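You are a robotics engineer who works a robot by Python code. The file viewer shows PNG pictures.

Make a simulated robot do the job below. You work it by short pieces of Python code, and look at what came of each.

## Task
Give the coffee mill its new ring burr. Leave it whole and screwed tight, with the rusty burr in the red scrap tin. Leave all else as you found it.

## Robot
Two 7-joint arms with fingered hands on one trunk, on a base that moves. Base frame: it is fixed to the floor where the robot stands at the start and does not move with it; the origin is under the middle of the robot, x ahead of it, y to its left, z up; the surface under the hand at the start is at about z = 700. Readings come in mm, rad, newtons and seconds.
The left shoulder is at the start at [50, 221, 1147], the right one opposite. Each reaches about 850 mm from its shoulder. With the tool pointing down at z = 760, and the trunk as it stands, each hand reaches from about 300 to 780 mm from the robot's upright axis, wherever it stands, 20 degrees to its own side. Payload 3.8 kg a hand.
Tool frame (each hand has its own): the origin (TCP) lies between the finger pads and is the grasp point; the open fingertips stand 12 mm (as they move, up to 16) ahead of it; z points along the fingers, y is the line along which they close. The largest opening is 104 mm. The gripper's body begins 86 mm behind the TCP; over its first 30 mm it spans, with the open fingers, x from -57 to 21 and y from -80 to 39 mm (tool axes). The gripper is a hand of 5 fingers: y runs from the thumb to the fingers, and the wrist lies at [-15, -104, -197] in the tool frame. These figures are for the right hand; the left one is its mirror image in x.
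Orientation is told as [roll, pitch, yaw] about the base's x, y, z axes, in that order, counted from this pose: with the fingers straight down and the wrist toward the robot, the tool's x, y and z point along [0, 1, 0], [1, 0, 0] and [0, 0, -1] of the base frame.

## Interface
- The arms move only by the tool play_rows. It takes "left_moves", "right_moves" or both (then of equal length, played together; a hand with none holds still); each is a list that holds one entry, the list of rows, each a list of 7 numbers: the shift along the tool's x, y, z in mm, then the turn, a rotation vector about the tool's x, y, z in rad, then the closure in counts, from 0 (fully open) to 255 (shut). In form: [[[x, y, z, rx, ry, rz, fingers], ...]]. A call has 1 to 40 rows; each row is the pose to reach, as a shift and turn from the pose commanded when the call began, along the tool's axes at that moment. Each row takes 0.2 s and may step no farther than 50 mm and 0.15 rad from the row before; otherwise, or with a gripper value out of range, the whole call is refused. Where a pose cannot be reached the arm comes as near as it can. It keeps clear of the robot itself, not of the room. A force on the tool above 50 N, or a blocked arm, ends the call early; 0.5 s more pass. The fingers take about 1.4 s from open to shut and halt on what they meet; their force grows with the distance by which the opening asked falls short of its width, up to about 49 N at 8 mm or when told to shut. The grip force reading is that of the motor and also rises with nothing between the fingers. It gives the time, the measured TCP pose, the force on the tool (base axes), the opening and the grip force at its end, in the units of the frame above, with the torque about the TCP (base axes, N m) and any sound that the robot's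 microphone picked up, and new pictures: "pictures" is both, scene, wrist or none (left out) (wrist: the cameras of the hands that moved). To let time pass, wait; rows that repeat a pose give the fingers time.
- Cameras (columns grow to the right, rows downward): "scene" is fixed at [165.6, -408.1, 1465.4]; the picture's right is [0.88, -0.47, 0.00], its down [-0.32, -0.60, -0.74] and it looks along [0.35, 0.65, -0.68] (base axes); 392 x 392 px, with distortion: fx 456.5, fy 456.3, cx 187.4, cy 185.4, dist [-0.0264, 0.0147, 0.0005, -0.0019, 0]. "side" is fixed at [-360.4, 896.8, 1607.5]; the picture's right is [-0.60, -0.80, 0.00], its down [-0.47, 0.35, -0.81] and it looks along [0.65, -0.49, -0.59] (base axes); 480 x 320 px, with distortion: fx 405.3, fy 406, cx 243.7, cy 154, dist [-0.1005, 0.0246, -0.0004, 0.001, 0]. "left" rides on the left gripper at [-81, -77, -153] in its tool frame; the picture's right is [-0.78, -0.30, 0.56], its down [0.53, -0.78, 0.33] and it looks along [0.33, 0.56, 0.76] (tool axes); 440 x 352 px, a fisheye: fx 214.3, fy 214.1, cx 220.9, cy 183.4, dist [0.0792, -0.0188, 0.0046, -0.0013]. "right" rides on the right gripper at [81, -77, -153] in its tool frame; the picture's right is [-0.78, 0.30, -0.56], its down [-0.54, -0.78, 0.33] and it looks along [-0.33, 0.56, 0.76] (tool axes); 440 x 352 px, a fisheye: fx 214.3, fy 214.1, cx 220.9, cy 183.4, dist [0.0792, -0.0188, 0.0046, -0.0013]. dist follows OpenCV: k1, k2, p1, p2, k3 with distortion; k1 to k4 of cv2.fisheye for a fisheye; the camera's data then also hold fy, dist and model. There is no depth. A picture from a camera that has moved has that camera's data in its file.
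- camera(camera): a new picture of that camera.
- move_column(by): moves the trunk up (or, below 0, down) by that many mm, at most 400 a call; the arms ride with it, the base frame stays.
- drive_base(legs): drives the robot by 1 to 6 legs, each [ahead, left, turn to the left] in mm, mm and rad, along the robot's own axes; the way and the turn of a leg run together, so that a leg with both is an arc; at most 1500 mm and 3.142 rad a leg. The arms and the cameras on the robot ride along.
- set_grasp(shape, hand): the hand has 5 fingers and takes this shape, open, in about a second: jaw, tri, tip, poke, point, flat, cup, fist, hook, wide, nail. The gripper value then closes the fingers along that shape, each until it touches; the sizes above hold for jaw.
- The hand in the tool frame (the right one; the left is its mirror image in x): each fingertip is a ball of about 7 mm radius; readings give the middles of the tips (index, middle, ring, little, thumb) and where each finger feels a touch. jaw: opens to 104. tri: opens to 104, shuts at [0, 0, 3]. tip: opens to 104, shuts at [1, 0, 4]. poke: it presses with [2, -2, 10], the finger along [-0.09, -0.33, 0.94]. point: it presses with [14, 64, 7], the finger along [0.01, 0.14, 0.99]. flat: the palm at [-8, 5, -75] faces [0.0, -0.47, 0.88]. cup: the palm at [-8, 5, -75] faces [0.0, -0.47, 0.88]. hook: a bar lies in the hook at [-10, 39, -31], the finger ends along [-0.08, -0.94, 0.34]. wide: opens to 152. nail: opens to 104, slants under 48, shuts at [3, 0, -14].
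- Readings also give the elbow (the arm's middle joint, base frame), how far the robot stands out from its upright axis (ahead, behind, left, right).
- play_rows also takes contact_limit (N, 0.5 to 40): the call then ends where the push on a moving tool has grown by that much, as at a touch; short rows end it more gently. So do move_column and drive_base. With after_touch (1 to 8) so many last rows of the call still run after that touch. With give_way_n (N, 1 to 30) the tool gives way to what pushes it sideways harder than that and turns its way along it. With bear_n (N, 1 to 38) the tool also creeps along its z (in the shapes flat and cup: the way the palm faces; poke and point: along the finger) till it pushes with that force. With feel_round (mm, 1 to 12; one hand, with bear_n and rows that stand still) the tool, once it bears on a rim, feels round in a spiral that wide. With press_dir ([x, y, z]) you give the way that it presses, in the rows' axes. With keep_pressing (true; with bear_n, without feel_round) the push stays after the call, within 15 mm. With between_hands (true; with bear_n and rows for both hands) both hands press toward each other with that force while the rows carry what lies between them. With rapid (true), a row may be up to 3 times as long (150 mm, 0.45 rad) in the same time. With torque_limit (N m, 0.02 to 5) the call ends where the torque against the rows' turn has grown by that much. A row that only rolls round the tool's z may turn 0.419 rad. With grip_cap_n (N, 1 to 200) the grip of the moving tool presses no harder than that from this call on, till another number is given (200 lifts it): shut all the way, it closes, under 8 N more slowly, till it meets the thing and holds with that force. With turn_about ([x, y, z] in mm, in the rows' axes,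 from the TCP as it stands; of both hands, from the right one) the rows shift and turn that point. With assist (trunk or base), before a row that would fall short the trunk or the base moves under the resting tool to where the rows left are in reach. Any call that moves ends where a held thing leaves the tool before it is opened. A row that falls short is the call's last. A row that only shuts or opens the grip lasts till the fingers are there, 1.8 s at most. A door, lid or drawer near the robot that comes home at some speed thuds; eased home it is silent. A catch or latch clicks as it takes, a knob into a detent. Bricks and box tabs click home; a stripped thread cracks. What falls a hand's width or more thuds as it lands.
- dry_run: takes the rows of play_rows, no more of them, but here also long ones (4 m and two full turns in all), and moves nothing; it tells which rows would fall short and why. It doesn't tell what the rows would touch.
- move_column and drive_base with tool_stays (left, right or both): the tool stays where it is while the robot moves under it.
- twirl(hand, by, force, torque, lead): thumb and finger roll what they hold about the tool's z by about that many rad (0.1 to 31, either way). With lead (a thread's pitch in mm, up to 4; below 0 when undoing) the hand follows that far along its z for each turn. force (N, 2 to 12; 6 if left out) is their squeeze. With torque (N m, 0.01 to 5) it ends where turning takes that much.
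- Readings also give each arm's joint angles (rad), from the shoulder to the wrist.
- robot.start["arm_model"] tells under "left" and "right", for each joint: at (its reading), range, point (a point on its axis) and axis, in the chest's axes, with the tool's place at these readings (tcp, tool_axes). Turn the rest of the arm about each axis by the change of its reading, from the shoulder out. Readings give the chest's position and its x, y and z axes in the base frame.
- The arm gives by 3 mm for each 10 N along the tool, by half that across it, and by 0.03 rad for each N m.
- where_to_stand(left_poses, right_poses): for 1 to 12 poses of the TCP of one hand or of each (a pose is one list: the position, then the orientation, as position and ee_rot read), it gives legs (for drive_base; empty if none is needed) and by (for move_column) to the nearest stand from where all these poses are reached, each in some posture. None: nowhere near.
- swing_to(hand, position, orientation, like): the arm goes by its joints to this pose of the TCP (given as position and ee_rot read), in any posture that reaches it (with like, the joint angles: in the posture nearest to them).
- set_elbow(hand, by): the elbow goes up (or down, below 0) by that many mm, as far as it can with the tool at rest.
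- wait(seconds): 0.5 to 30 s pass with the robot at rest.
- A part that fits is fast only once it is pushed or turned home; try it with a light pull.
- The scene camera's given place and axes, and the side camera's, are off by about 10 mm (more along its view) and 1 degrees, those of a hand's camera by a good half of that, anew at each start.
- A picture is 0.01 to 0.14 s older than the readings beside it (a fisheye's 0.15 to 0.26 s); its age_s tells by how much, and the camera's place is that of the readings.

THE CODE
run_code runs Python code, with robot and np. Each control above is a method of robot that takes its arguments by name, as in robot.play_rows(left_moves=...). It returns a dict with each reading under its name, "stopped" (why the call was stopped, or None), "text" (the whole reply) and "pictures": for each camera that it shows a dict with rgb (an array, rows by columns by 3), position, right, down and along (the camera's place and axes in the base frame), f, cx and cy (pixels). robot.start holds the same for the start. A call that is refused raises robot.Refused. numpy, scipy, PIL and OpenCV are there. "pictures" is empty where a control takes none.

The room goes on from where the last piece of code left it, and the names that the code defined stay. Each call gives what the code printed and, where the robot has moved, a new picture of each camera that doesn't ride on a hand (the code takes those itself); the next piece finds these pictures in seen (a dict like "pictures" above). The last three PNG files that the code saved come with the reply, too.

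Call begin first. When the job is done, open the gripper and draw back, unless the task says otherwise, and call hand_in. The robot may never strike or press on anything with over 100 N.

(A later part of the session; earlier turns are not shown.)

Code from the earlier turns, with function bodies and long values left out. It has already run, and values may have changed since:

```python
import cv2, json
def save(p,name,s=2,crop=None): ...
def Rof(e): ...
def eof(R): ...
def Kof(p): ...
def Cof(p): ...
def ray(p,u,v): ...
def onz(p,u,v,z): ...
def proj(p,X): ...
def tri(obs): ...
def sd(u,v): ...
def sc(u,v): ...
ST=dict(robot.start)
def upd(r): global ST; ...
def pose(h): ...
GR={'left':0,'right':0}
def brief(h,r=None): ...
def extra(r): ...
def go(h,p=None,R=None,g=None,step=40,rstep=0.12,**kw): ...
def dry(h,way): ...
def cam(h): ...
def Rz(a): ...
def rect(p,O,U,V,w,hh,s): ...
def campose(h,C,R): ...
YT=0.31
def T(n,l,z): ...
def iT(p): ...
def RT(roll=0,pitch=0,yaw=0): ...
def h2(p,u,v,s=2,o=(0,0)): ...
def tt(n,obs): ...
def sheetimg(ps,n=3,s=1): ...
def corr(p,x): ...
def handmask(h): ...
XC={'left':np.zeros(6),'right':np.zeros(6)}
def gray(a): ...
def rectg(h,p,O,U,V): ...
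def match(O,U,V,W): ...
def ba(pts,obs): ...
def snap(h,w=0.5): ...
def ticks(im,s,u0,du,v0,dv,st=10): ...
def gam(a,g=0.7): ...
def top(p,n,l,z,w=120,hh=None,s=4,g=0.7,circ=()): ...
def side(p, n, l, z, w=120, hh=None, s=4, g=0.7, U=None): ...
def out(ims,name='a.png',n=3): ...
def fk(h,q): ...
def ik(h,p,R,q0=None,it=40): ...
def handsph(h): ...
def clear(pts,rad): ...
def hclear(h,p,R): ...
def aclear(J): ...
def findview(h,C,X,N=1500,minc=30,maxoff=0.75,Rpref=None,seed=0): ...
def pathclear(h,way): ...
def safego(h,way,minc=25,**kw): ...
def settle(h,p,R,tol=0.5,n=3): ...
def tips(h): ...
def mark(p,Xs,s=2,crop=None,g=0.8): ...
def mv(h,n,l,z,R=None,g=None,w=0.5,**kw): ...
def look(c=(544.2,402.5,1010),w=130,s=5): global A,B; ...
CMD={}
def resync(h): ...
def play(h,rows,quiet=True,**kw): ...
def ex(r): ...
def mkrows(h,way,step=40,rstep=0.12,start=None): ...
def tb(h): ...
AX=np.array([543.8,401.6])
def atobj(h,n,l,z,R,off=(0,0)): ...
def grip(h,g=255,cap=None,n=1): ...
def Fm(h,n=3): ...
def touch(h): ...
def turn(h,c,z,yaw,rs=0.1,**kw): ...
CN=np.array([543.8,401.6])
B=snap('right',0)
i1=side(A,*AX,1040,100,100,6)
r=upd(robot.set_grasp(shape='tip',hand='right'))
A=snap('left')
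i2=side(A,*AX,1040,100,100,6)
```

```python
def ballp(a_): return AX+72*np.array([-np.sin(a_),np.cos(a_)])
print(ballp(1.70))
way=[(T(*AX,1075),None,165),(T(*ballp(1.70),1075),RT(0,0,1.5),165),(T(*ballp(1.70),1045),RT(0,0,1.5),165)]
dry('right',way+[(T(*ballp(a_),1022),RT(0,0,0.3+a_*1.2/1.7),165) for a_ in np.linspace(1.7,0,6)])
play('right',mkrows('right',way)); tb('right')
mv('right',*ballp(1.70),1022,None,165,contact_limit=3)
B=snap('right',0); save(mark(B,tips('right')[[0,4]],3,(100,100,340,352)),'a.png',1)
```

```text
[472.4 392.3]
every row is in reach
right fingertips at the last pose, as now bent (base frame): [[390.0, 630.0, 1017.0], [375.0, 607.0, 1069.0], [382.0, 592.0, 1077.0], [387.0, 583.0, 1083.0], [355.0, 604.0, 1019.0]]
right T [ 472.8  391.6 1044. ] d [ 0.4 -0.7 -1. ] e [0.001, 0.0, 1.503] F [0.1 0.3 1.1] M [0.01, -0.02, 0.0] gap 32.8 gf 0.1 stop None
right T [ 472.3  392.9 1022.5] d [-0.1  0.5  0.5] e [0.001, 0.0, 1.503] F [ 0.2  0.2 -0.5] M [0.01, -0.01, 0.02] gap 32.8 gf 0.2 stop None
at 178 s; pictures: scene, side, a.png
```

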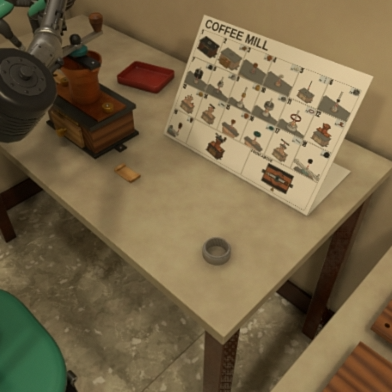

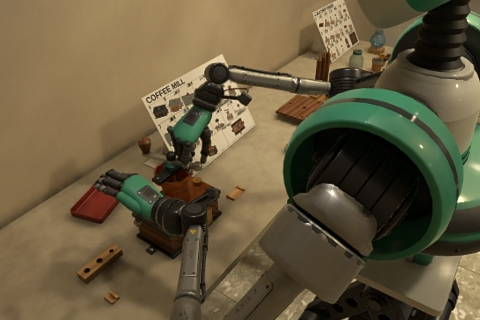

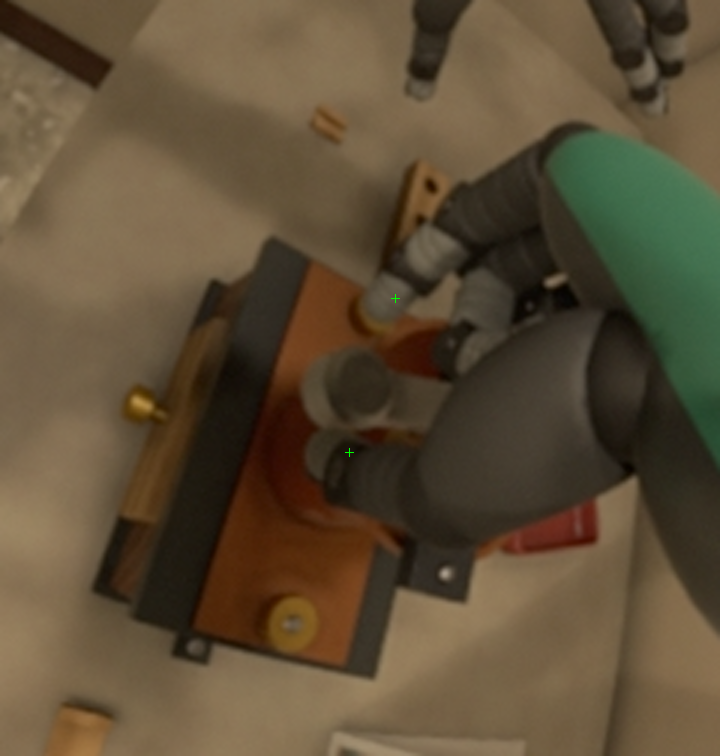

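```python
arc=[(T(*ballp(a_),1022),RT(0,0,0.4+a_*1.1/1.7),165) for a_ in np.linspace(1.7,-0.07,16)[1:]]
play('right',mkrows('right',arc[:5]),contact_limit=6,quiet=False)
play('right',mkrows('right',arc[5:]),contact_limit=6,quiet=False)
mv('right',*ballp(-0.03),1022,None,150)
mv('right',*ballp(-0.03),1075,None,150)
mv('right',*AX,1075,RT(0,0,0),150)
A=snap('left');B=snap('right',0)
out([side(A,*AX,1010,130,130,5),top(B,*AX,1015,200,200,3.25)],n=2)
```

```text
right T [ 477.7  434.4 1020.6] d [-1.6  0.8 -1.4] e [0.002, 0.0, 1.123] F [-0.3 -0.2 -0.3] M [0.01, 0.04, -0.02] gap 34.1 gf 0.0 stop None
right T [ 549.   474.8 1022.1] d [0.2 1.3 0.1] e [-0.002, -0.004, 0.357] F [-0.2 -0.8  1.1] M [0.01, 0.0, 0.01] gap 34.1 gf 0.2 stop None
right T [ 546.6  473.8 1022.1] d [0.6 0.3 0.1] e [-0.002, -0.004, 0.359] F [-0.5  0.8  1.3] M [0.01, 0.0, 0.0] gap 38.8 gf 0.0 stop None
right T [ 546.   472.8 1074.8] d [-0.  -0.8 -0.2] e [-0.002, -0.004, 0.359] F [ 0.6 -0.9 -0.8] M [0.01, 0.04, 0.02] gap 39.1 gf 0.0 stop None
right T [ 542.7  400.3 1074.9] d [-1.1 -1.3 -0.1] e [-0.001, -0.001, 0.004] F [-0.3 -0.4 -0.5] M [0.02, 0.03, 0.01] gap 39.1 gf 0.1 stop None
at 189 s; pictures: scene, side, a.png
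```

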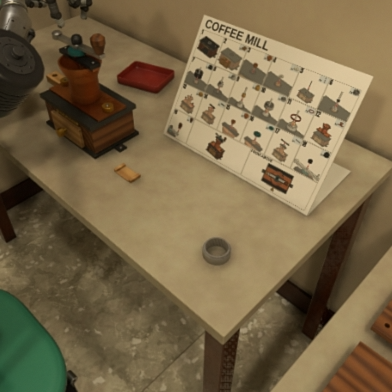

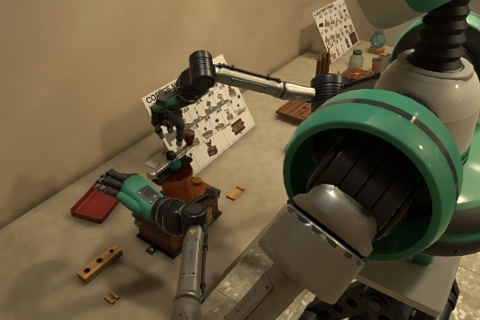

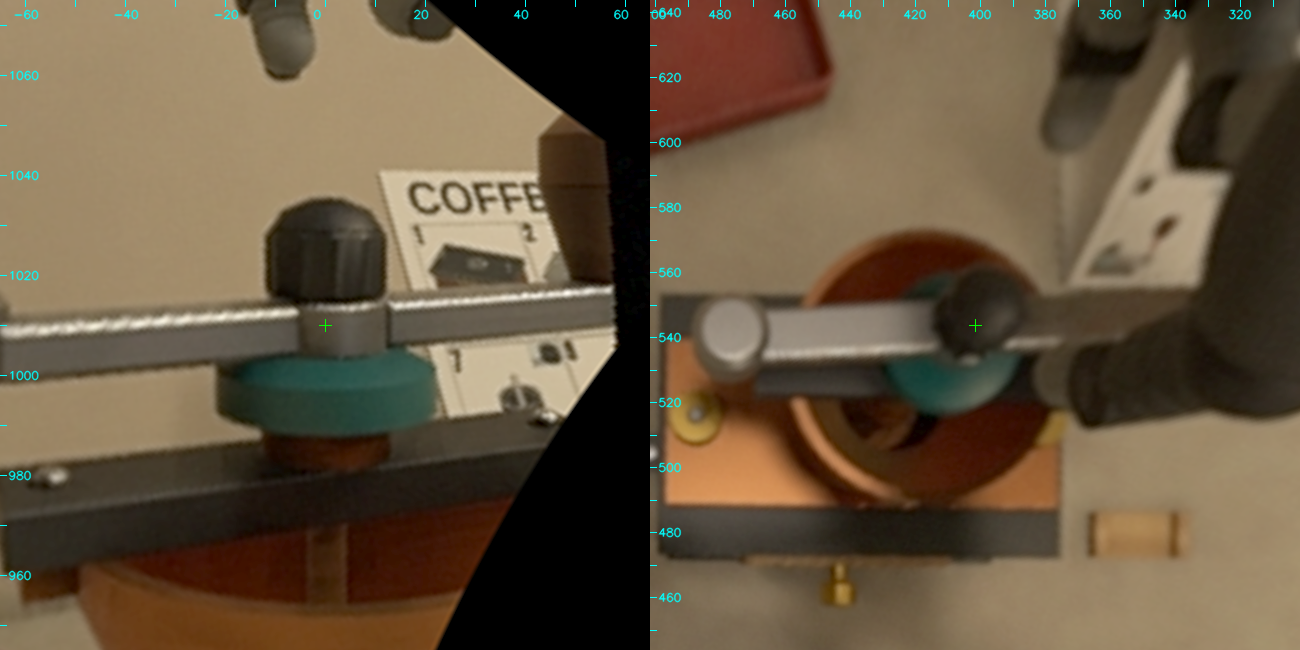

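```python
turn('right',CN,1060,-0.3); mv('right',*CN,1028,RT(0,0,-0.3),160,contact_limit=3)
grip('right',255,8)
ims=[side(snap('left',0),*AX,1020,70,70,6)]
for y in np.arange(-0.1,0.75,0.2):
    turn('right',CN,1028,y); tb('right'); print(touch('right')); ims.append(side(snap('left'),*AX,1020,70,70,6))
out(ims)
```

```text
right T [ 542.9  403.8 1028.9] d [-0.9  2.2  0.9] e [0.003, 0.001, -0.297] F [ 0.   0.1 -1. ] M [0.02, 0.03, 0.02] gap 39.3 gf 0.1 stop None
right T [ 542.9  402.2 1028.7] d [-0.9  0.6  0.7] e [0.003, 0.001, -0.297] F [-1.1  0.7  0.2] M [0.0, 0.0, 0.01] gap 22.9 gf 6.7 stop None
   > right_touch: [[2.6, 14.0, 4.2], -, -, -, [0.7, -11.1, 3.2]]
   tips [[-0.3, 19.0, 3.9], [-9.1, -4.2, -54.2], [-25.4, -7.1, -62.2], [-35.3, -8.2, -67.2], [0.1, -16.9, 2.8]]
right T [ 543.3  402.  1028.7] d [-0.5  0.4  0.7] e [-0.001, 0.0, -0.097] F [ 0.2 -0.6  0.7] M [0.03, 0.01, 0.01] gap 17.9 gf 3.3 stop None
 [[0.7, 14.6, 2.6], -, -, -, [0.8, -10.5, 2.2]]
right T [ 543.6  401.6 1028.7] d [-0.2  0.   0.7] e [0.002, -0.005, 0.102] F [ 0.3 -1.7  1. ] M [-0.01, 0.01, -0.02] gap 15.0 gf 3.5 stop None
 [[1.1, 13.1, 3.6], -, -, -, [-0.4, -9.9, 3.7]]
right T [ 545.4  402.  1028. ] d [1.6 0.4 0. ] e [-0.004, -0.001, 0.309] F [-0.2 -3.1  1. ] M [0.0, -0.04, -0.01] gap 15.0 gf 5.0 stop None
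 [[0.9, 13.1, 3.7], -, -, -, [1.0, -10.4, 2.8]]
right T [ 547.1  400.1 1028.1] d [ 3.3 -1.5  0.1] e [-0.003, -0.003, 0.501] F [ 1.9 -4.1  0.1] M [-0.04, -0.04, -0.05] gap 14.2 gf 7.6 stop None
 [[1.4, 10.5, 3.0], -, -, -, [0.4, -8.3, 1.9]]
right T [ 547.3  398.5 1029.2] d [ 3.5 -3.1  1.2] e [0.0, -0.005, 0.701] F [ 5.6 -5.1  2. ] M [0.04, 0.0, -0.05] gap 12.7 gf 8.4 stop None
 [[1.1, 10.4, 3.0], -, -, -, [-0.8, -6.5, 2.0]]
at 201 s; pictures: scene, side, a.png
```

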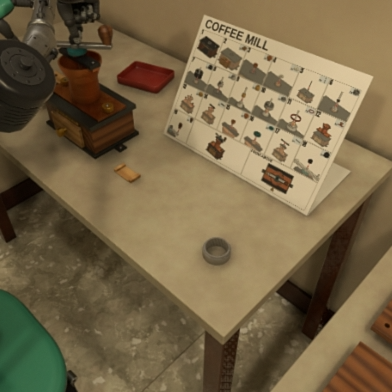

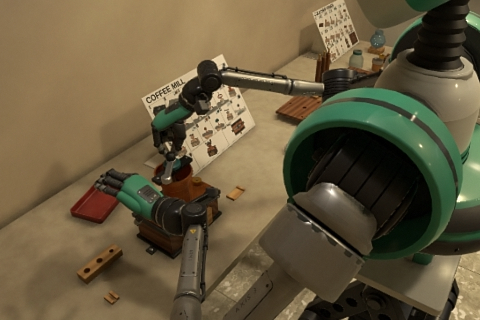

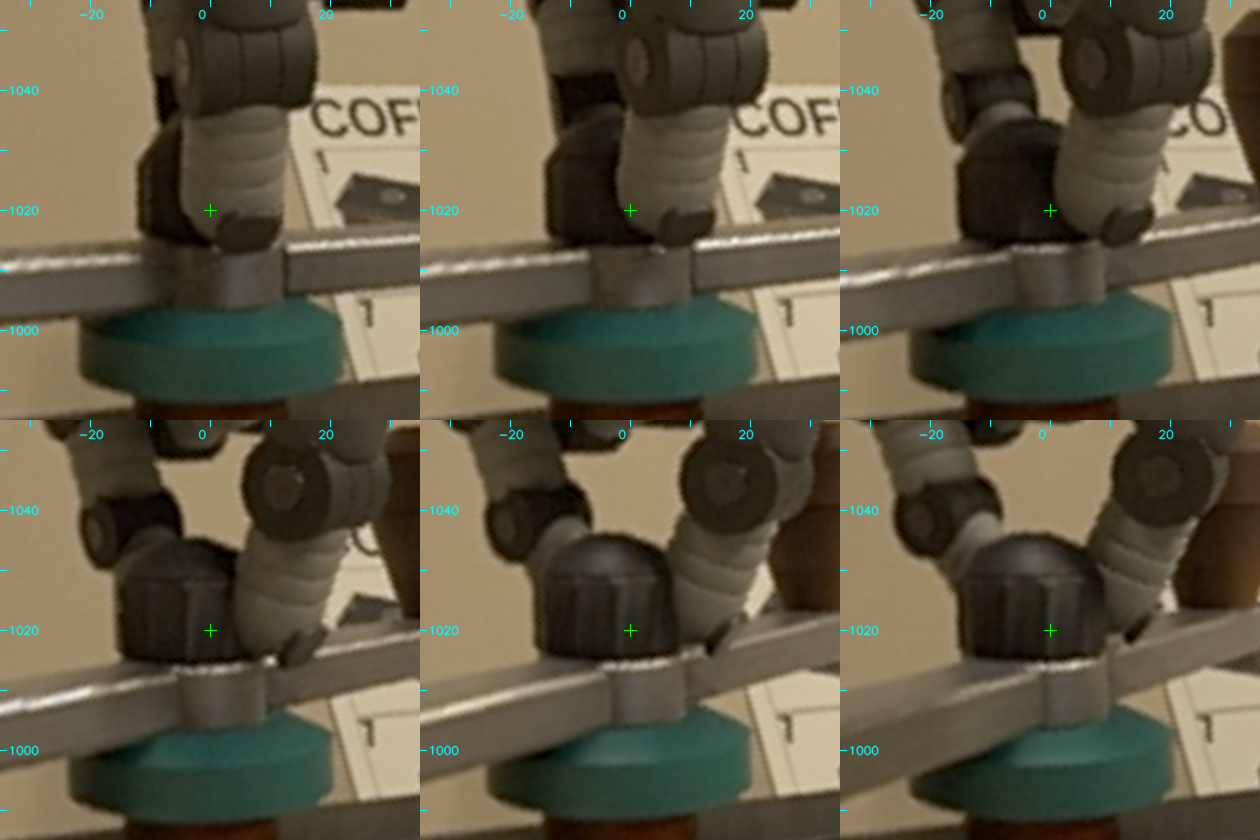

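```python
play('right',[[0,0,0,0,0,0,150]]); turn('right',CN,1095,0.7); turn('right',CN,1095,0.1); play('right',[[0,0,0,0,0,0,0]])
upd(robot.set_grasp(shape='tri',hand='right')); tb('right')
r=upd(robot.set_grasp(shape='poke',hand='left')); print(r['left_fingertips']); tb('left')
A=snap('left');B=snap('right',0)
out([mark(A,tips('left'),2,(115,0,440,325)),top(B,*AX,1015,200,200,3.25)],n=2)
```

```text
right T [ 545.6  401.5 1095.3] d [ 1.8 -0.1  0.3] e [0.001, 0.0, 0.104] F [ 0.6 -0.6  0. ] M [-0.01, -0.03, -0.04] gap 97.4 gf 0.0 stop None
[[-0.9, 6.0, 5.0], [9.1, -3.2, -44.7], [25.0, -7.1, -49.9], [39.6, -8.8, -55.6], [-10.4, -0.5, -38.3]]
left T [ 532.6  576.1 1008. ] d [-1.5  1.6 -0.9] e [0.109, -0.85, -0.027] F [ 0.7  0.2 -0.3] M [-0.01, -0.01, -0.03] gap 0.0 gf 0.0 stop None
at 215 s; pictures: scene, side, a.png
```

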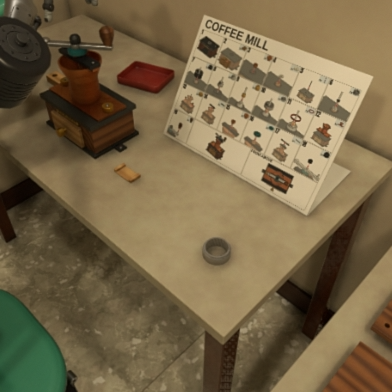

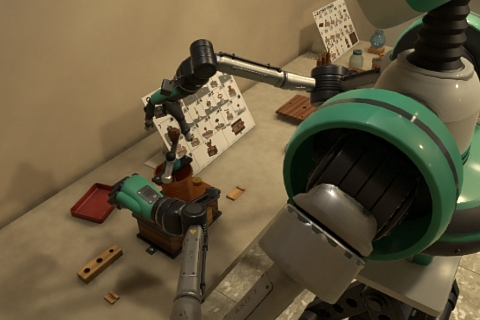

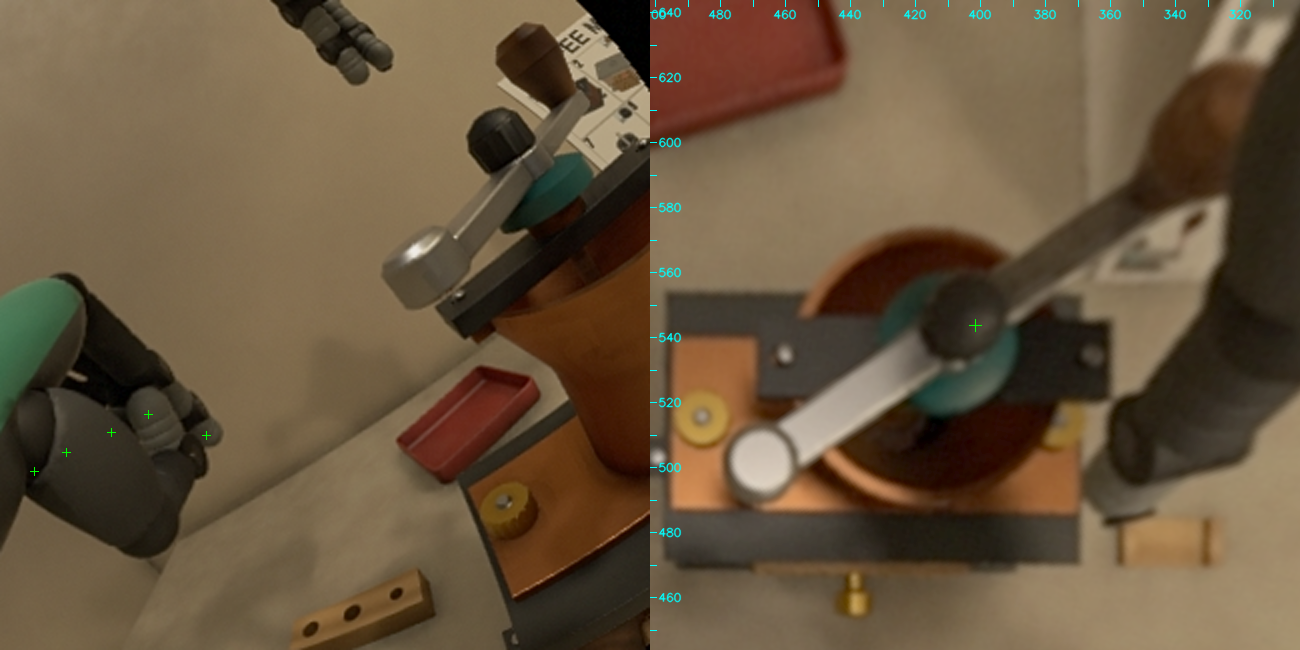

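```python
RB=RT(0.0,-1.1,-0.6); TIPL=np.array([-0.9,6.0,5.0])
def blockp(a_,r_=52,d=16,z=1010,R=None):
    R=RB if R is None else R
    q=AX+r_*np.array([-np.sin(a_),np.cos(a_)])+d*np.array([-np.cos(a_),-np.sin(a_)])
    return T(q[0],q[1],z)-R@TIPL
way=[(T(470,540,1040),RT(0.05,-1.0,-0.3),0),(blockp(0.8,z=1045),RB,0),(blockp(0.8),RB,0)]
dry('left',way+[(blockp(a_),RB,0) for a_ in (0.6,0.3,0)])
q=ST['left_joint angles']
for p,R,g in way+[(blockp(0),RB,0)]:
    q,e,J=ik('left',p,R,q); print(iT(p),np.round(q,2).tolist(),round(e,3),iT(J[3][0]),iT(J[5][0]),aclear(J))
```

```text
every row is in reach
left fingertips at the last pose, as now bent (base frame): [[358.0, 593.0, 1005.0], [317.0, 617.0, 1024.0], [312.0, 635.0, 1025.0], [310.0, 649.0, 1026.0], [318.0, 601.0, 1022.0]]
[ 470.  540. 1040.] [0.24, 1.06, -0.99, 2.11, -1.22, -0.78, 2.0] 0.0 [  67.5  857.  1165.5] [ 258.6  610.8 1059. ] (np.float64(234.65086498839645), 'base')
[ 489.9  431.1 1041.9] [0.4, 0.83, -1.07, 1.87, -1.67, -0.51, 2.42] 0.0 [ 110.7  812.4 1128.2] [ 314.2  569.6 1038.4] (np.float64(164.62260785723163), 'hop')
[ 489.9  431.1 1006.9] [0.41, 0.79, -1.13, 1.77, -1.8, -0.57, 2.54] 0.0 [ 113.9  803.2 1120.8] [ 314.2  569.6 1003.4] (np.float64(147.89522901333712), 'base')
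[ 522.4  458.4 1006.9] [0.5, 0.81, -1.16, 1.67, -1.88, -0.57, 2.71] 0.0 [ 128.8  807.2 1132.9] [ 346.6  596.8 1003.5] (np.float64(134.19706883512242), 'base')
at 217 s; pictures: scene, side
```

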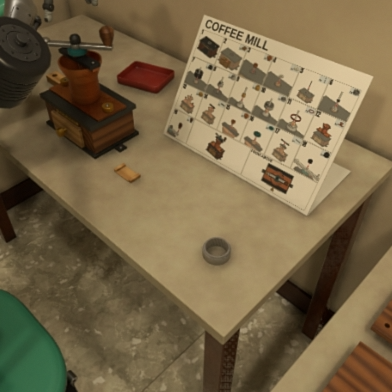

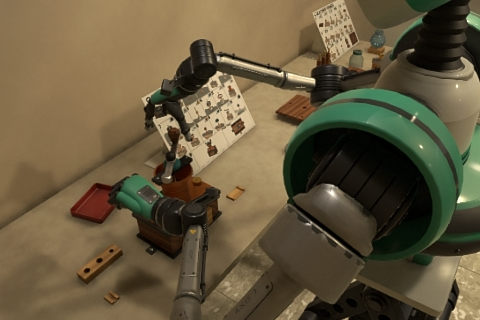

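```python
play('left',mkrows('left',way[:2]),contact_limit=5,quiet=False)
play('left',mkrows('left',way[2:]),contact_limit=3,quiet=False)
A=snap('left'); i1=mark(A,tips('left')[:1],2,(115,0,440,325))
if not ST.get('stopped'):
    play('left',mkrows('left',[(blockp(a_),RB,0) for a_ in np.linspace(0.7,0,8)]),contact_limit=4,quiet=False)
A=snap('left');B=snap('right',0)
out([i1,top(B,*AX,1015,200,200,3.25),mark(A,tips('left')[:1],2,(115,0,440,325)),side(A,*AX,1010,130,130,5)],n=2)
```

```text
left T [ 489.   431.5 1039.9] d [-0.9  0.3 -2. ] e [-0.003, -1.093, -0.595] F [ 0.6 -0.2  0.5] M [0.02, -0.03, 0.02] gap 0.0 gf 0.0 stop None
left T [ 489.3  433.3 1006.6] d [-0.6  2.1 -0.3] e [-0.006, -1.102, -0.591] F [-0.2  0.4 -0.6] M [0.04, 0.03, 0.0] gap 0.0 gf 0.1 stop None
left T [ 521.3  459.7 1006.5] d [-1.1  1.3 -0.4] e [-0.007, -1.103, -0.59] F [-0.4 -0.1  0.2] M [-0.02, 0.0, -0.03] gap 0.0 gf 0.0 stop None
at 233 s; pictures: scene, side, a.png
```

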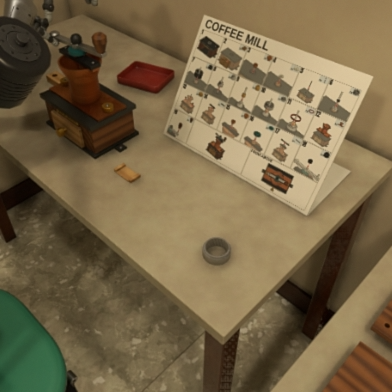

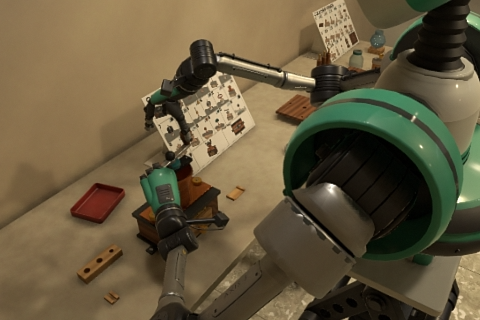

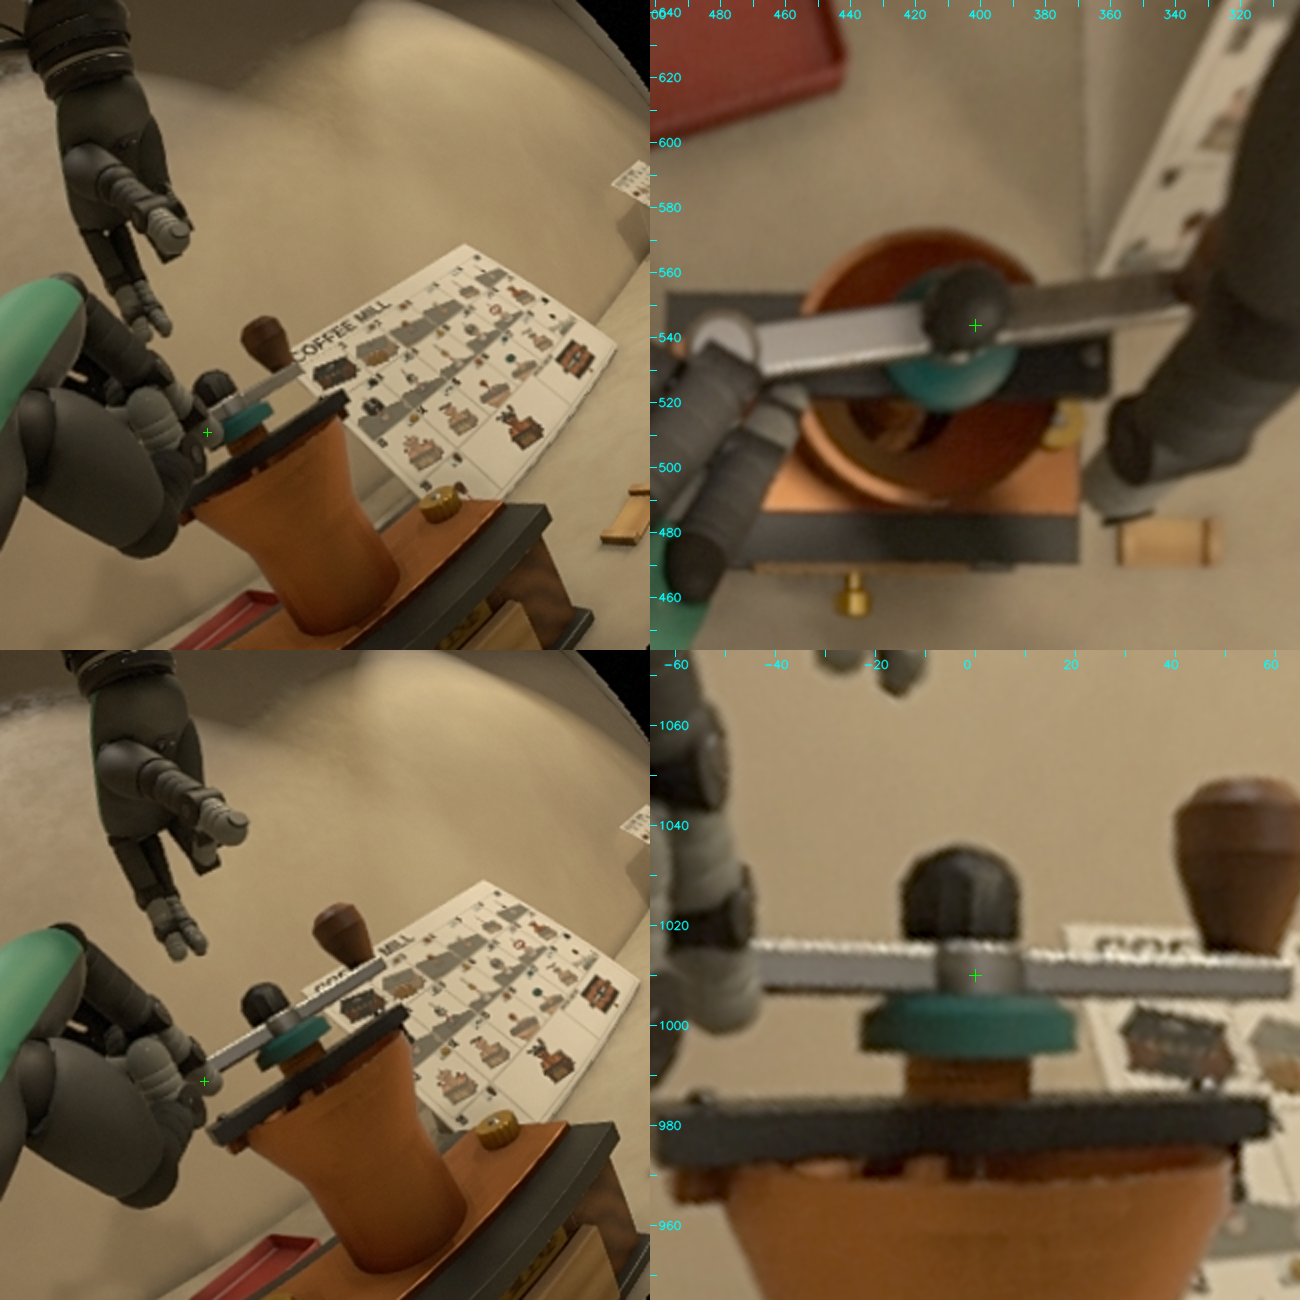

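```python
p,R=CMD['left']; go('left',p+T(1,0,3.5),R,0); tb('left')
CN=np.array([544.0,402.3])
turn('right',CN,1075,-0.25); play('right',[[0,0,0,0,0,0,160]],grip_cap_n=200)
mv('right',*CN,1027.5,RT(0,0,-0.25),160,contact_limit=3)
for g in (185,195,201,207,213):
    play('right',[[0,0,0,0,0,0,g]]*2); tb('right'); print(g,touch('right'),[ST['right_fingertips'][i] for i in(0,1,4)])
look(w=100,s=6)
```

```text
left T [ 521.9  459.  1009.3] d [-1.5  0.6 -1.1] e [-0.009, -1.101, -0.593] F [-0.7  0.1  1. ] M [0.0, -0.01, -0.05] gap 0.0 gf 0.1 stop None
right T [ 543.9  402.9 1027.4] d [-0.1  0.6 -0.1] e [0.006, 0.003, -0.247] F [-0.7  0.1  0.6] M [-0.02, 0.0, -0.01] gap 37.7 gf 0.1 stop None
right T [ 544.1  402.7 1027.4] d [ 0.1  0.4 -0.1] e [0.006, 0.003, -0.247] F [ 0.4 -0.2 -0.2] M [0.01, 0.02, -0.02] gap 30.4 gf 0.0 stop None
185 None [[9.3, 22.0, 4.4], [-7.7, 22.5, 4.0], [0.9, -23.8, 3.2]]
right T [ 544.1  402.6 1027.5] d [0.1 0.3 0. ] e [0.006, 0.003, -0.247] F [-0.1 -0.6  0.8] M [0.02, 0.03, 0.01] gap 22.8 gf 3.4 stop None
195  [[7.2, 13.7, 4.0], [-4.9, 11.8, 2.5], -, -, [1.4, -9.8, 1.9]] [[9.2, 19.9, 3.4], [-8.6, 15.5, 3.1], [0.3, -16.2, 1.7]]
right T [ 543.   401.9 1028. ] d [-1.  -0.4  0.5] e [0.006, 0.003, -0.247] F [ 0.6 -1.3  0.5] M [-0.05, 0.0, -0.02] gap 21.7 gf 0.0 stop None
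201  [[7.0, 13.1, 4.2], [-5.1, 11.7, 3.8], -, -, [1.8, -10.7, 2.4]] [[9.2, 19.9, 3.4], [-8.2, 17.0, 3.6], [0.1, -17.5, 1.6]]
right T [ 543.   402.2 1028.1] d [-1.  -0.1  0.6] e [0.006, 0.003, -0.247] F [ 0.7  1.  -0.5] M [-0.01, 0.01, -0.02] gap 18.8 gf 1.8 stop None
207  [[7.4, 12.8, 3.7], -, -, -, -] [[9.4, 15.6, 3.4], [-8.8, 13.5, 2.2], [-0.1, -14.2, 2.0]]
right T [ 542.7  399.1 1026.9] d [-1.3 -3.2 -0.6] e [0.005, 0.0, -0.25] F [-4.1 -5.6  6.6] M [-0.13, 0.16, 0.01] gap 13.9 gf 5.0 stop None
213 None [[8.9, 15.3, 4.1], [-8.7, 6.8, 0.9], [-4.5, -7.9, -0.6]]
at 249 s; pictures: scene, side, a.png
```

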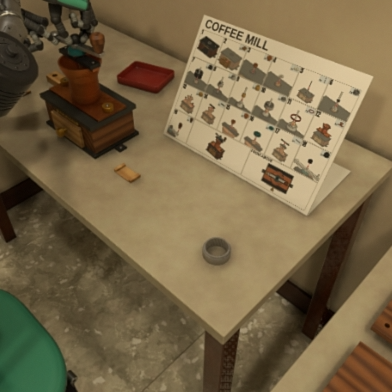

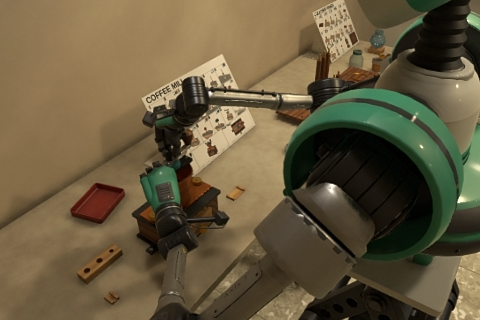

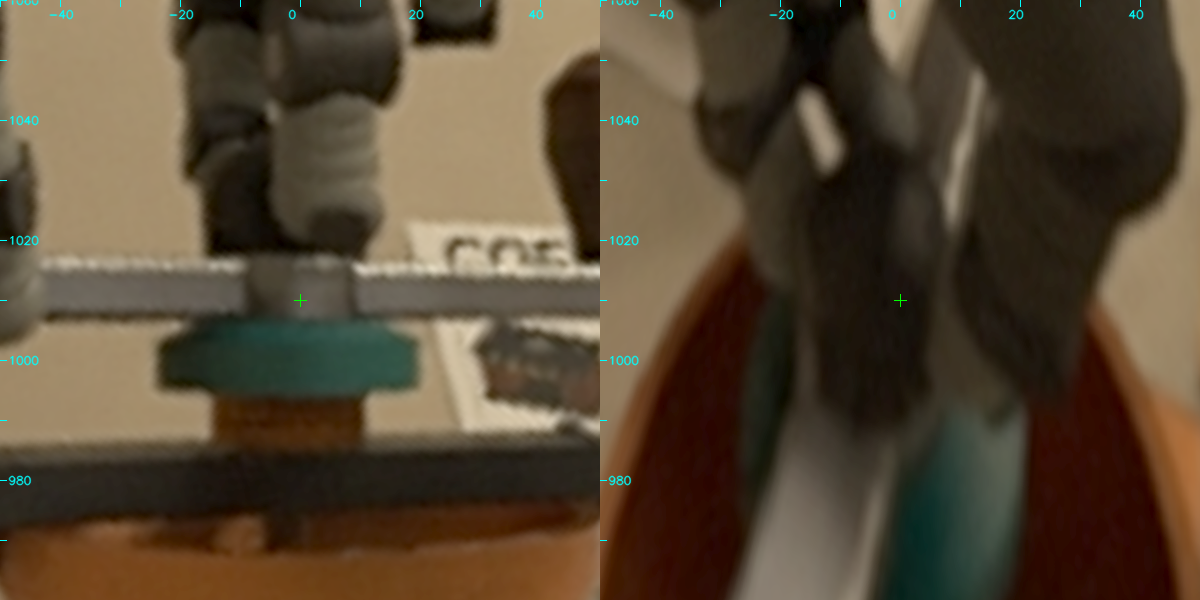

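```python
play('right',[[0,0,0,0,0,0,150]]); upd(robot.wait(seconds=0.5)); tb('right')
turn('right',CN,1060,-0.25); turn('right',CN,1060,0.1)
A=snap('left');B=snap('right',0); tb('right')
print(iT(A['position']),iT(B['position']))
out([side(A,*CN,1020,60,60,10),side(B,*CN,1020,60,60,10)],n=2)
```

```text
right T [ 544.5  402.3 1026.8] d [ 0.5 -0.  -0.7] e [0.005, 0.003, -0.25] F [0.3 0.3 0.2] M [-0.03, 0.0, 0.04] gap 40.6 gf 0.0 stop None
right T [ 543.7  402.9 1059.2] d [-0.3  0.6 -0.8] e [-0.005, 0.002, 0.103] F [ 0.4 -0.1  0.5] M [0.02, -0.01, -0.01] gap 40.7 gf 0.0 stop None
[ 332.1  486.5 1005.5] [ 461.4  480.6 1207.5]
at 255 s; pictures: scene, side, a.png
```

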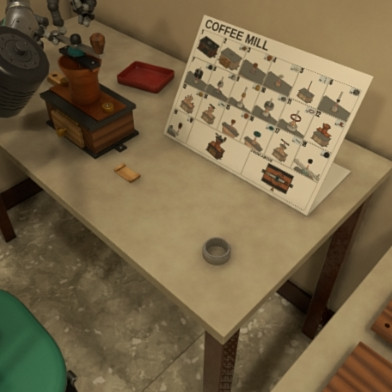

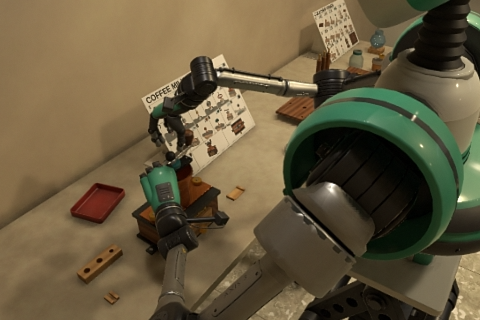

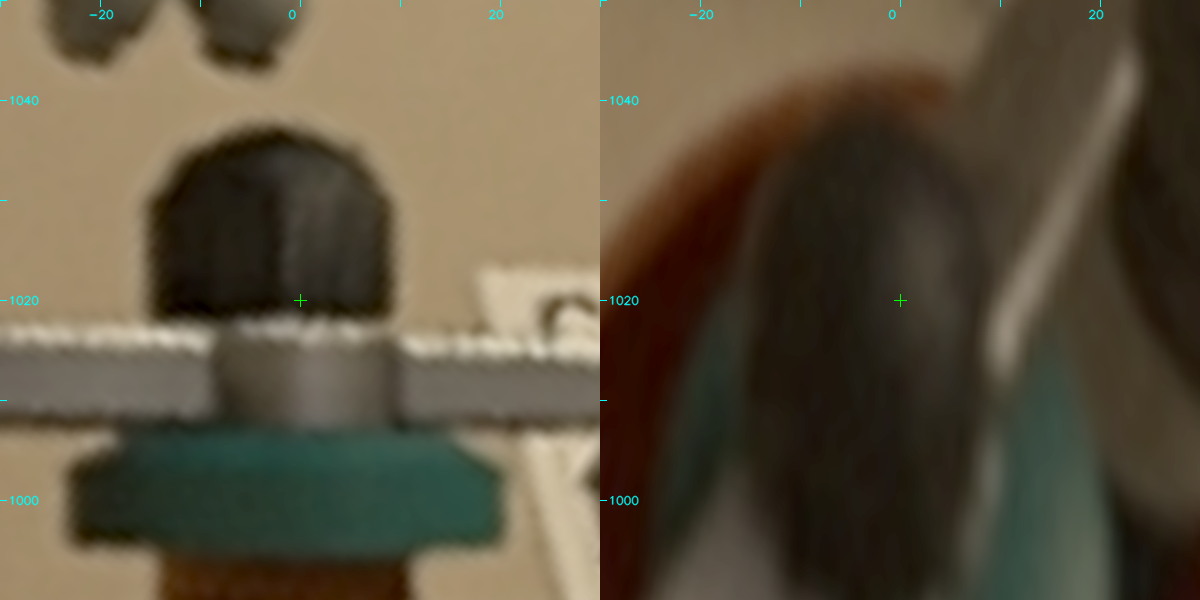

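```python
CN=np.array([545.5,403.8])
turn('right',CN,1060,-0.2); mv('right',*CN,1027.5,RT(0,0,-0.2),150,contact_limit=3)
play('right',[[0,0,0,0,0,0,255]],grip_cap_n=10)
def st(h='right'):
    p,R=pose(h); print(ST['time_s'],'T',iT(p),'d',iT(p-CMD[h][0]),'yaw',round(eof(Rz(-YT)@R)[2],2),'F',iT(ST[h+'_ft_force']),'Mz',ST[h+'_moment'][2],'gap',ST[h+'_finger_gap'],'gf',ST[h+'_grip_force'],'\n      touch',touch(h),'tips',[ST[h+'_fingertips'][i] for i in(0,1,4)],ST.get('stopped') or '')
st()
for i in range(4): upd(robot.wait(seconds=1)); st()
```

```text
right T [ 543.4  405.6 1026.4] d [-2.1  1.8 -1.1] e [0.003, 0.003, -0.197] F [-0.1  0.6 -0.1] M [0.02, 0.0, 0.02] gap 40.7 gf 0.1 stop None
259.8 T [ 543.6  405.6 1027. ] d [-1.9  1.8 -0.5] yaw -0.2 F [-0.2  0.3  1.4] Mz -0.01 gap 16.0 gf 6.6 
      touch  [-, -, -, -, [0.8, -12.7, 3.7]] tips [[9.0, 12.8, 3.8], [-8.9, 13.9, 3.6], [-0.7, -15.6, 3.1]] 
260.8 T [ 543.5  405.1 1027.9] d [-2.   1.3  0.4] yaw -0.2 F [-0.6  1.7  7.6] Mz 0.02 gap 12.0 gf 7.7 
      touch None tips [[9.6, 12.0, 3.9], [-9.7, 14.0, 4.4], [0.1, -12.6, 3.8]] 
261.9 T [ 543.4  405.1 1027.9] d [-2.1  1.3  0.4] yaw -0.2 F [0.3 2.4 5.6] Mz -0.01 gap 13.1 gf 6.3 
      touch None tips [[8.5, 10.7, 3.5], [-9.3, 14.4, 4.0], [-0.6, -14.4, 2.9]] 
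263.0 T [ 543.7  405.2 1027.9] d [-1.8  1.4  0.4] yaw -0.2 F [0.1 0.8 3.2] Mz -0.04 gap 10.1 gf 9.0 
      touch  [[8.5, 7.9, 3.6], [-7.9, 11.9, 5.5], -, -, [-0.4, -11.2, 3.1]] tips [[8.5, 9.9, 4.2], [-9.2, 12.9, 4.6], [0.9, -13.0, 3.0]] 
264.1 T [ 543.4  405.5 1028.1] d [-2.1  1.7  0.6] yaw -0.2 F [1.3 1.2 2.1] Mz -0.02 gap 10.2 gf 9.2 
      touch  [[8.0, 8.4, 4.2], [-9.4, 11.8, 5.0], -, -, [2.2, -10.2, 3.2]] tips [[8.8, 9.6, 3.7], [-9.2, 12.9, 4.6], [0.9, -11.4, 3.2]]
at 264 s; pictures: scene, side
```

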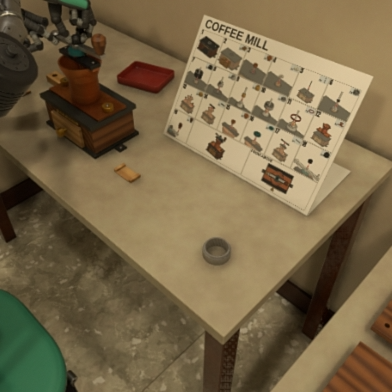

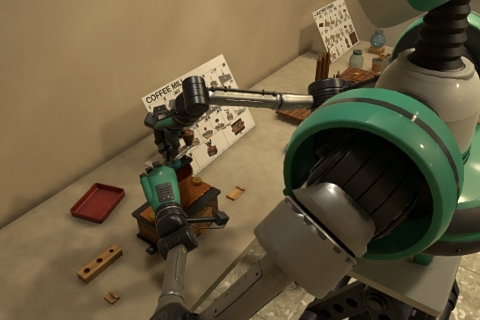

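```python
play('right',[[0,0,0,0,0,0,160]])
CMD['right']=(CMD['right'][0]+T(-1.0,1.0,0),CMD['right'][1])
CN=np.array([544.5,403.0])
def stroke(c,z,y0,y1,dz=0.3,cap=8,gopen=160,rs=0.2,rel=True,h='right',v=True,**kw):
    turn(h,c,z,y0,rs=0.2)
    play(h,[[0,0,0,0,0,0,255]],grip_cap_n=cap); 
    if v: st(h)
    r=turn(h,c,z+dz,y1,rs=rs,**kw)
    if v: st(h)
    if rel: play(h,[[0,0,0,0,0,0,gopen]])
    return r
def nutview(z=1022): return side(snap('left',0),*AX,z,50,50,8)
ims=[]
for i in range(3):
    stroke(CN,1029,-0.25,0.65); turn('right',CN,1029,0.9); upd(robot.wait(seconds=0.5)); ims.append(nutview())
out(ims)
```

```text
272.1 T [ 545.7  402.6 1029.1] d [ 1.2 -0.4  0.1] yaw -0.24 F [ 0.1 -0.1  0.6] Mz -0.01 gap 16.0 gf 4.4 
      touch  [[5.2, 6.7, 3.9], [-7.6, 8.5, 3.9], -, -, [-0.4, -16.2, 3.0]] tips [[7.9, 12.3, 3.8], [-9.5, 13.3, 3.9], [0.0, -21.9, 3.0]] 
273.6 T [ 547.1  401.3 1029.2] d [ 2.6 -1.7 -0.1] yaw 0.66 F [ 4.4 -2.9  2.8] Mz -0.05 gap 9.7 gf 8.3 
      touch  [[9.6, 9.6, 5.3], [-3.7, 0.1, 7.3], -, -, [-0.5, -12.9, 1.2]] tips [[9.6, 10.8, 5.4], [-8.5, 3.8, 1.0], [-1.7, -13.4, 2.0]] 
280.9 T [ 545.5  402.9 1028. ] d [ 1.  -0.1 -1. ] yaw -0.25 F [ 0.1  1.1 -0.1] Mz 0.01 gap 18.1 gf 5.7 
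      touch  [[6.2, 8.2, 4.2], [-6.1, 6.1, 4.1], -, -, [1.2, -16.2, 3.3]] tips [[8.9, 13.0, 3.6], [-9.1, 12.1, 3.7], [-0.4, -22.4, 3.5]] 
282.4 T [ 548.1  400.9 1029.7] d [ 3.6 -2.1  0.4] yaw 0.65 F [ 3.7 -1.3  3.1] Mz -0.06 gap 9.1 gf 8.4 
      touch  [[8.9, 9.4, 5.2], [-5.1, 1.2, 8.3], -, -, [0.0, -12.9, 1.0]] tips [[8.6, 11.6, 4.4], [-8.9, 3.4, 2.0], [-1.3, -15.1, 2.2]] 
289.2 T [ 546.1  402.3 1027.8] d [ 1.6 -0.7 -1.2] yaw -0.25 F [-1.  -0.2  0. ] Mz -0.02 gap 18.8 gf 3.6 
      touch  [[5.6, 9.6, 4.2], [-6.1, 9.5, 3.6], -, -, [-0.8, -14.1, 2.8]] tips [[9.1, 14.2, 4.1], [-8.6, 12.1, 2.1], [0.0, -19.1, 2.7]] 
290.7 T [ 547.   400.5 1030.6] d [ 2.5 -2.5  1.3] yaw 0.65 F [ 1.7 -4.   8. ] Mz -0.06 gap 12.6 gf 8.2 
      touch None tips [[9.1, 14.2, 4.1], [-8.2, 8.1, 1.8], [-2.4, -11.9, 1.1]]
at 295 s; pictures: scene, side, a.png
```

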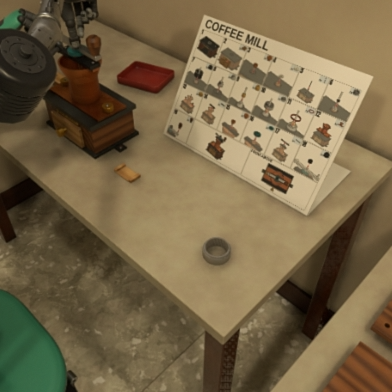

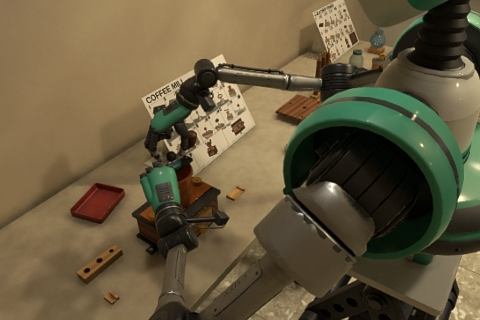

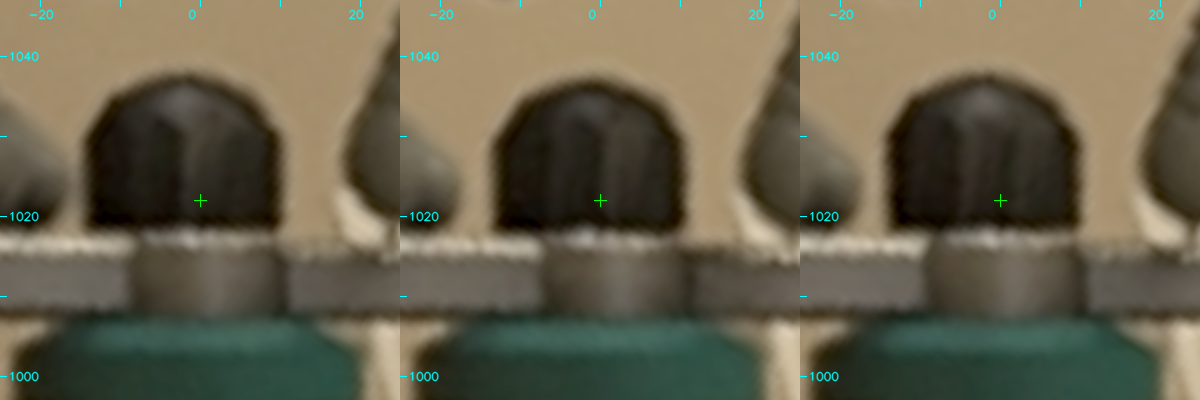

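```python
def edge(prof,lo,hi,sign):
    d=np.gradient(cv2.GaussianBlur(prof.astype(np.float32)[:,None],(0,0),3)[:,0])*sign
    i=lo+np.argmax(d[lo:hi]); w=np.clip(d[i-10:i+11],0,None)**2; return (w*np.arange(i-10,i+11)).sum()/w.sum()
def nuth(im,z=1022,s=8):
    g=im.astype(float).mean(2); z0=z+25
    row=g[int((z0-1028)*s):int((z0-1024)*s)].mean(0)
    xl=edge(row,60,130,-1); xr=edge(row,250,330,1); xc=int((xl+xr)/2)
    top_=z0-edge(g[:,xc-20:xc+21].mean(1),28,int((z0-1032)*s),-1)/s
    te=(im[:,150:230,1].astype(float)-im[:,150:230,0]).mean(1)
    teal=z0-edge(te,int((z0-1011)*s),int((z0-1003)*s),1)/s
    return round(xc/s-25,2),round(top_,2),round(teal,2),round(top_-teal,2)
for im in ims: print(nuth(im))
print(nuth(side(A,*AX,1022,50,50,8)))
for i in range(3): print(nuth(nutview()))
```

```text
(-2.25, np.float64(1037.85), np.float64(1007.01), np.float64(30.84))
(-1.5, np.float64(1037.1), np.float64(1007.1), np.float64(30.0))
(-2.25, np.float64(1037.82), np.float64(1006.95), np.float64(30.87))
(-3.88, np.float64(1037.26), np.float64(1006.76), np.float64(30.51))
(-2.25, np.float64(1037.82), np.float64(1006.93), np.float64(30.89))
(-2.25, np.float64(1037.83), np.float64(1006.99), np.float64(30.84))
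(-2.25, np.float64(1037.83), np.float64(1006.99), np.float64(30.84))
at 295 s; pictures: none, as the robot has not moved
```

```python
CN=np.array([544.5,403.0])
turn('right',CN,1029,-0.3,rs=0.2); turn('right',CN,1025.5,-0.3); st()
play('right',[[0,0,0,0,0,0,255]],grip_cap_n=25); st()
ims=[]
for y in (-0.15,0.0,0.15,0.3,0.45):
    rows=mkrows('right',[(T(*CN,1025.5),RT(0,0,y),255)],40,0.16); play('right',rows+rows[-1:]*2); st(); print('      left F',iT(ST['left_ft_force']),ST['right_moment'])
    p=cam('left'); ims.append(side(corr(p,XC['left']),*AX,1022,50,50,8))
play('right',[[0,0,0,0,0,0,160]]); upd(robot.wait(seconds=0.5)); ims.append(nutview()); out(ims)
```

```text
297.2 T [ 545.8  402.7 1025.1] d [ 1.3 -0.3 -0.4] yaw -0.3 F [ 0.9  0.9 -0.4] Mz 0.03 gap 40.0 gf 0.1 
      touch None tips [[8.8, 27.8, 3.7], [-9.8, 27.2, 3.8], [0.3, -27.5, 3.2]] 
299.3 T [ 547.   419.1 1031.1] d [ 2.5 16.1  5.6] yaw -0.28 F [10.5 16.5  3.9] Mz -0.1 gap 2.6 gf 25.2 
      touch  [-, [-10.3, 10.1, 7.6], -, -, -] tips [[5.9, -9.2, -1.9], [-8.7, 10.2, 6.1], [-1.8, 6.4, -6.1]] 
300.0 T [ 547.   420.5 1027.2] d [0. 0. 0.] yaw -0.27 F [3.4 8.9 0.9] Mz -0.09 gap 0.1 gf 24.9 
      touch  [-, [-13.0, 0.1, -7.6], -, -, -] tips [[5.7, -7.2, 0.2], [-9.8, -9.6, -3.4], [1.4, 15.5, -8.8]] stopped in row 1 (right hand): the held thing left the tool; the commanded pose is now the measured one
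      left F [ 0.6  0.5 -0.2] [-0.68, -0.05, -0.09]
301.6 T [ 543.8  412.7 1023.8] d [-0.7  9.7 -1.7] yaw 0.01 F [ 5.3 25.7 -3.6] Mz 0.14 gap 0.1 gf 25.3 
      touch  [-, [-14.8, -2.8, 2.0], -, -, -] tips [[14.9, 6.9, 5.1], [-10.3, -6.2, -2.1], [1.6, 20.4, -10.6]] 
      left F [0.4 0.3 0.7] [-0.16, 0.24, 0.14]
302.7 T [ 543.5  409.5 1022. ] d [-1.   6.5 -3.5] yaw 0.16 F [  6.6  26.  -10.5] Mz 0.22 gap 0.1 gf 25.2 
      touch  [-, [-12.9, -4.5, -7.0], -, -, -] tips [[9.9, -0.4, 1.9], [-9.8, -13.4, -8.1], [1.8, 18.6, -10.3]] 
      left F [-0.4 -0.1 -1.2] [-0.3, 0.38, 0.22]
304.0 T [ 541.4  408.7 1023.5] d [-3.1  5.7 -2. ] yaw 0.31 F [-1.1 19.1 -3.9] Mz 0.08 gap 0.1 gf 24.9 
      touch  [-, [-14.1, -2.2, -3.4], -, -, -] tips [[14.0, 4.2, 4.4], [-10.3, -9.2, -3.9], [1.8, 21.4, -11.2]] 
      left F [-0.2 -0.5 -0.3] [-0.26, 0.14, 0.08]
305.0 T [ 539.   407.9 1024.2] d [-5.5  4.9 -1.3] yaw 0.46 F [-5.6 16.6  0.2] Mz 0.12 gap 0.1 gf 24.8 
      touch  [-, [-15.7, -3.0, -2.4], -, -, -] tips [[12.2, 1.3, 3.2], [-10.0, -7.9, -3.7], [1.1, 21.3, -11.1]] 
      left F [-0.6  0.7 -0.3] [-0.31, 0.12, 0.12]
at 309 s; pictures: scene, side, a.png
```

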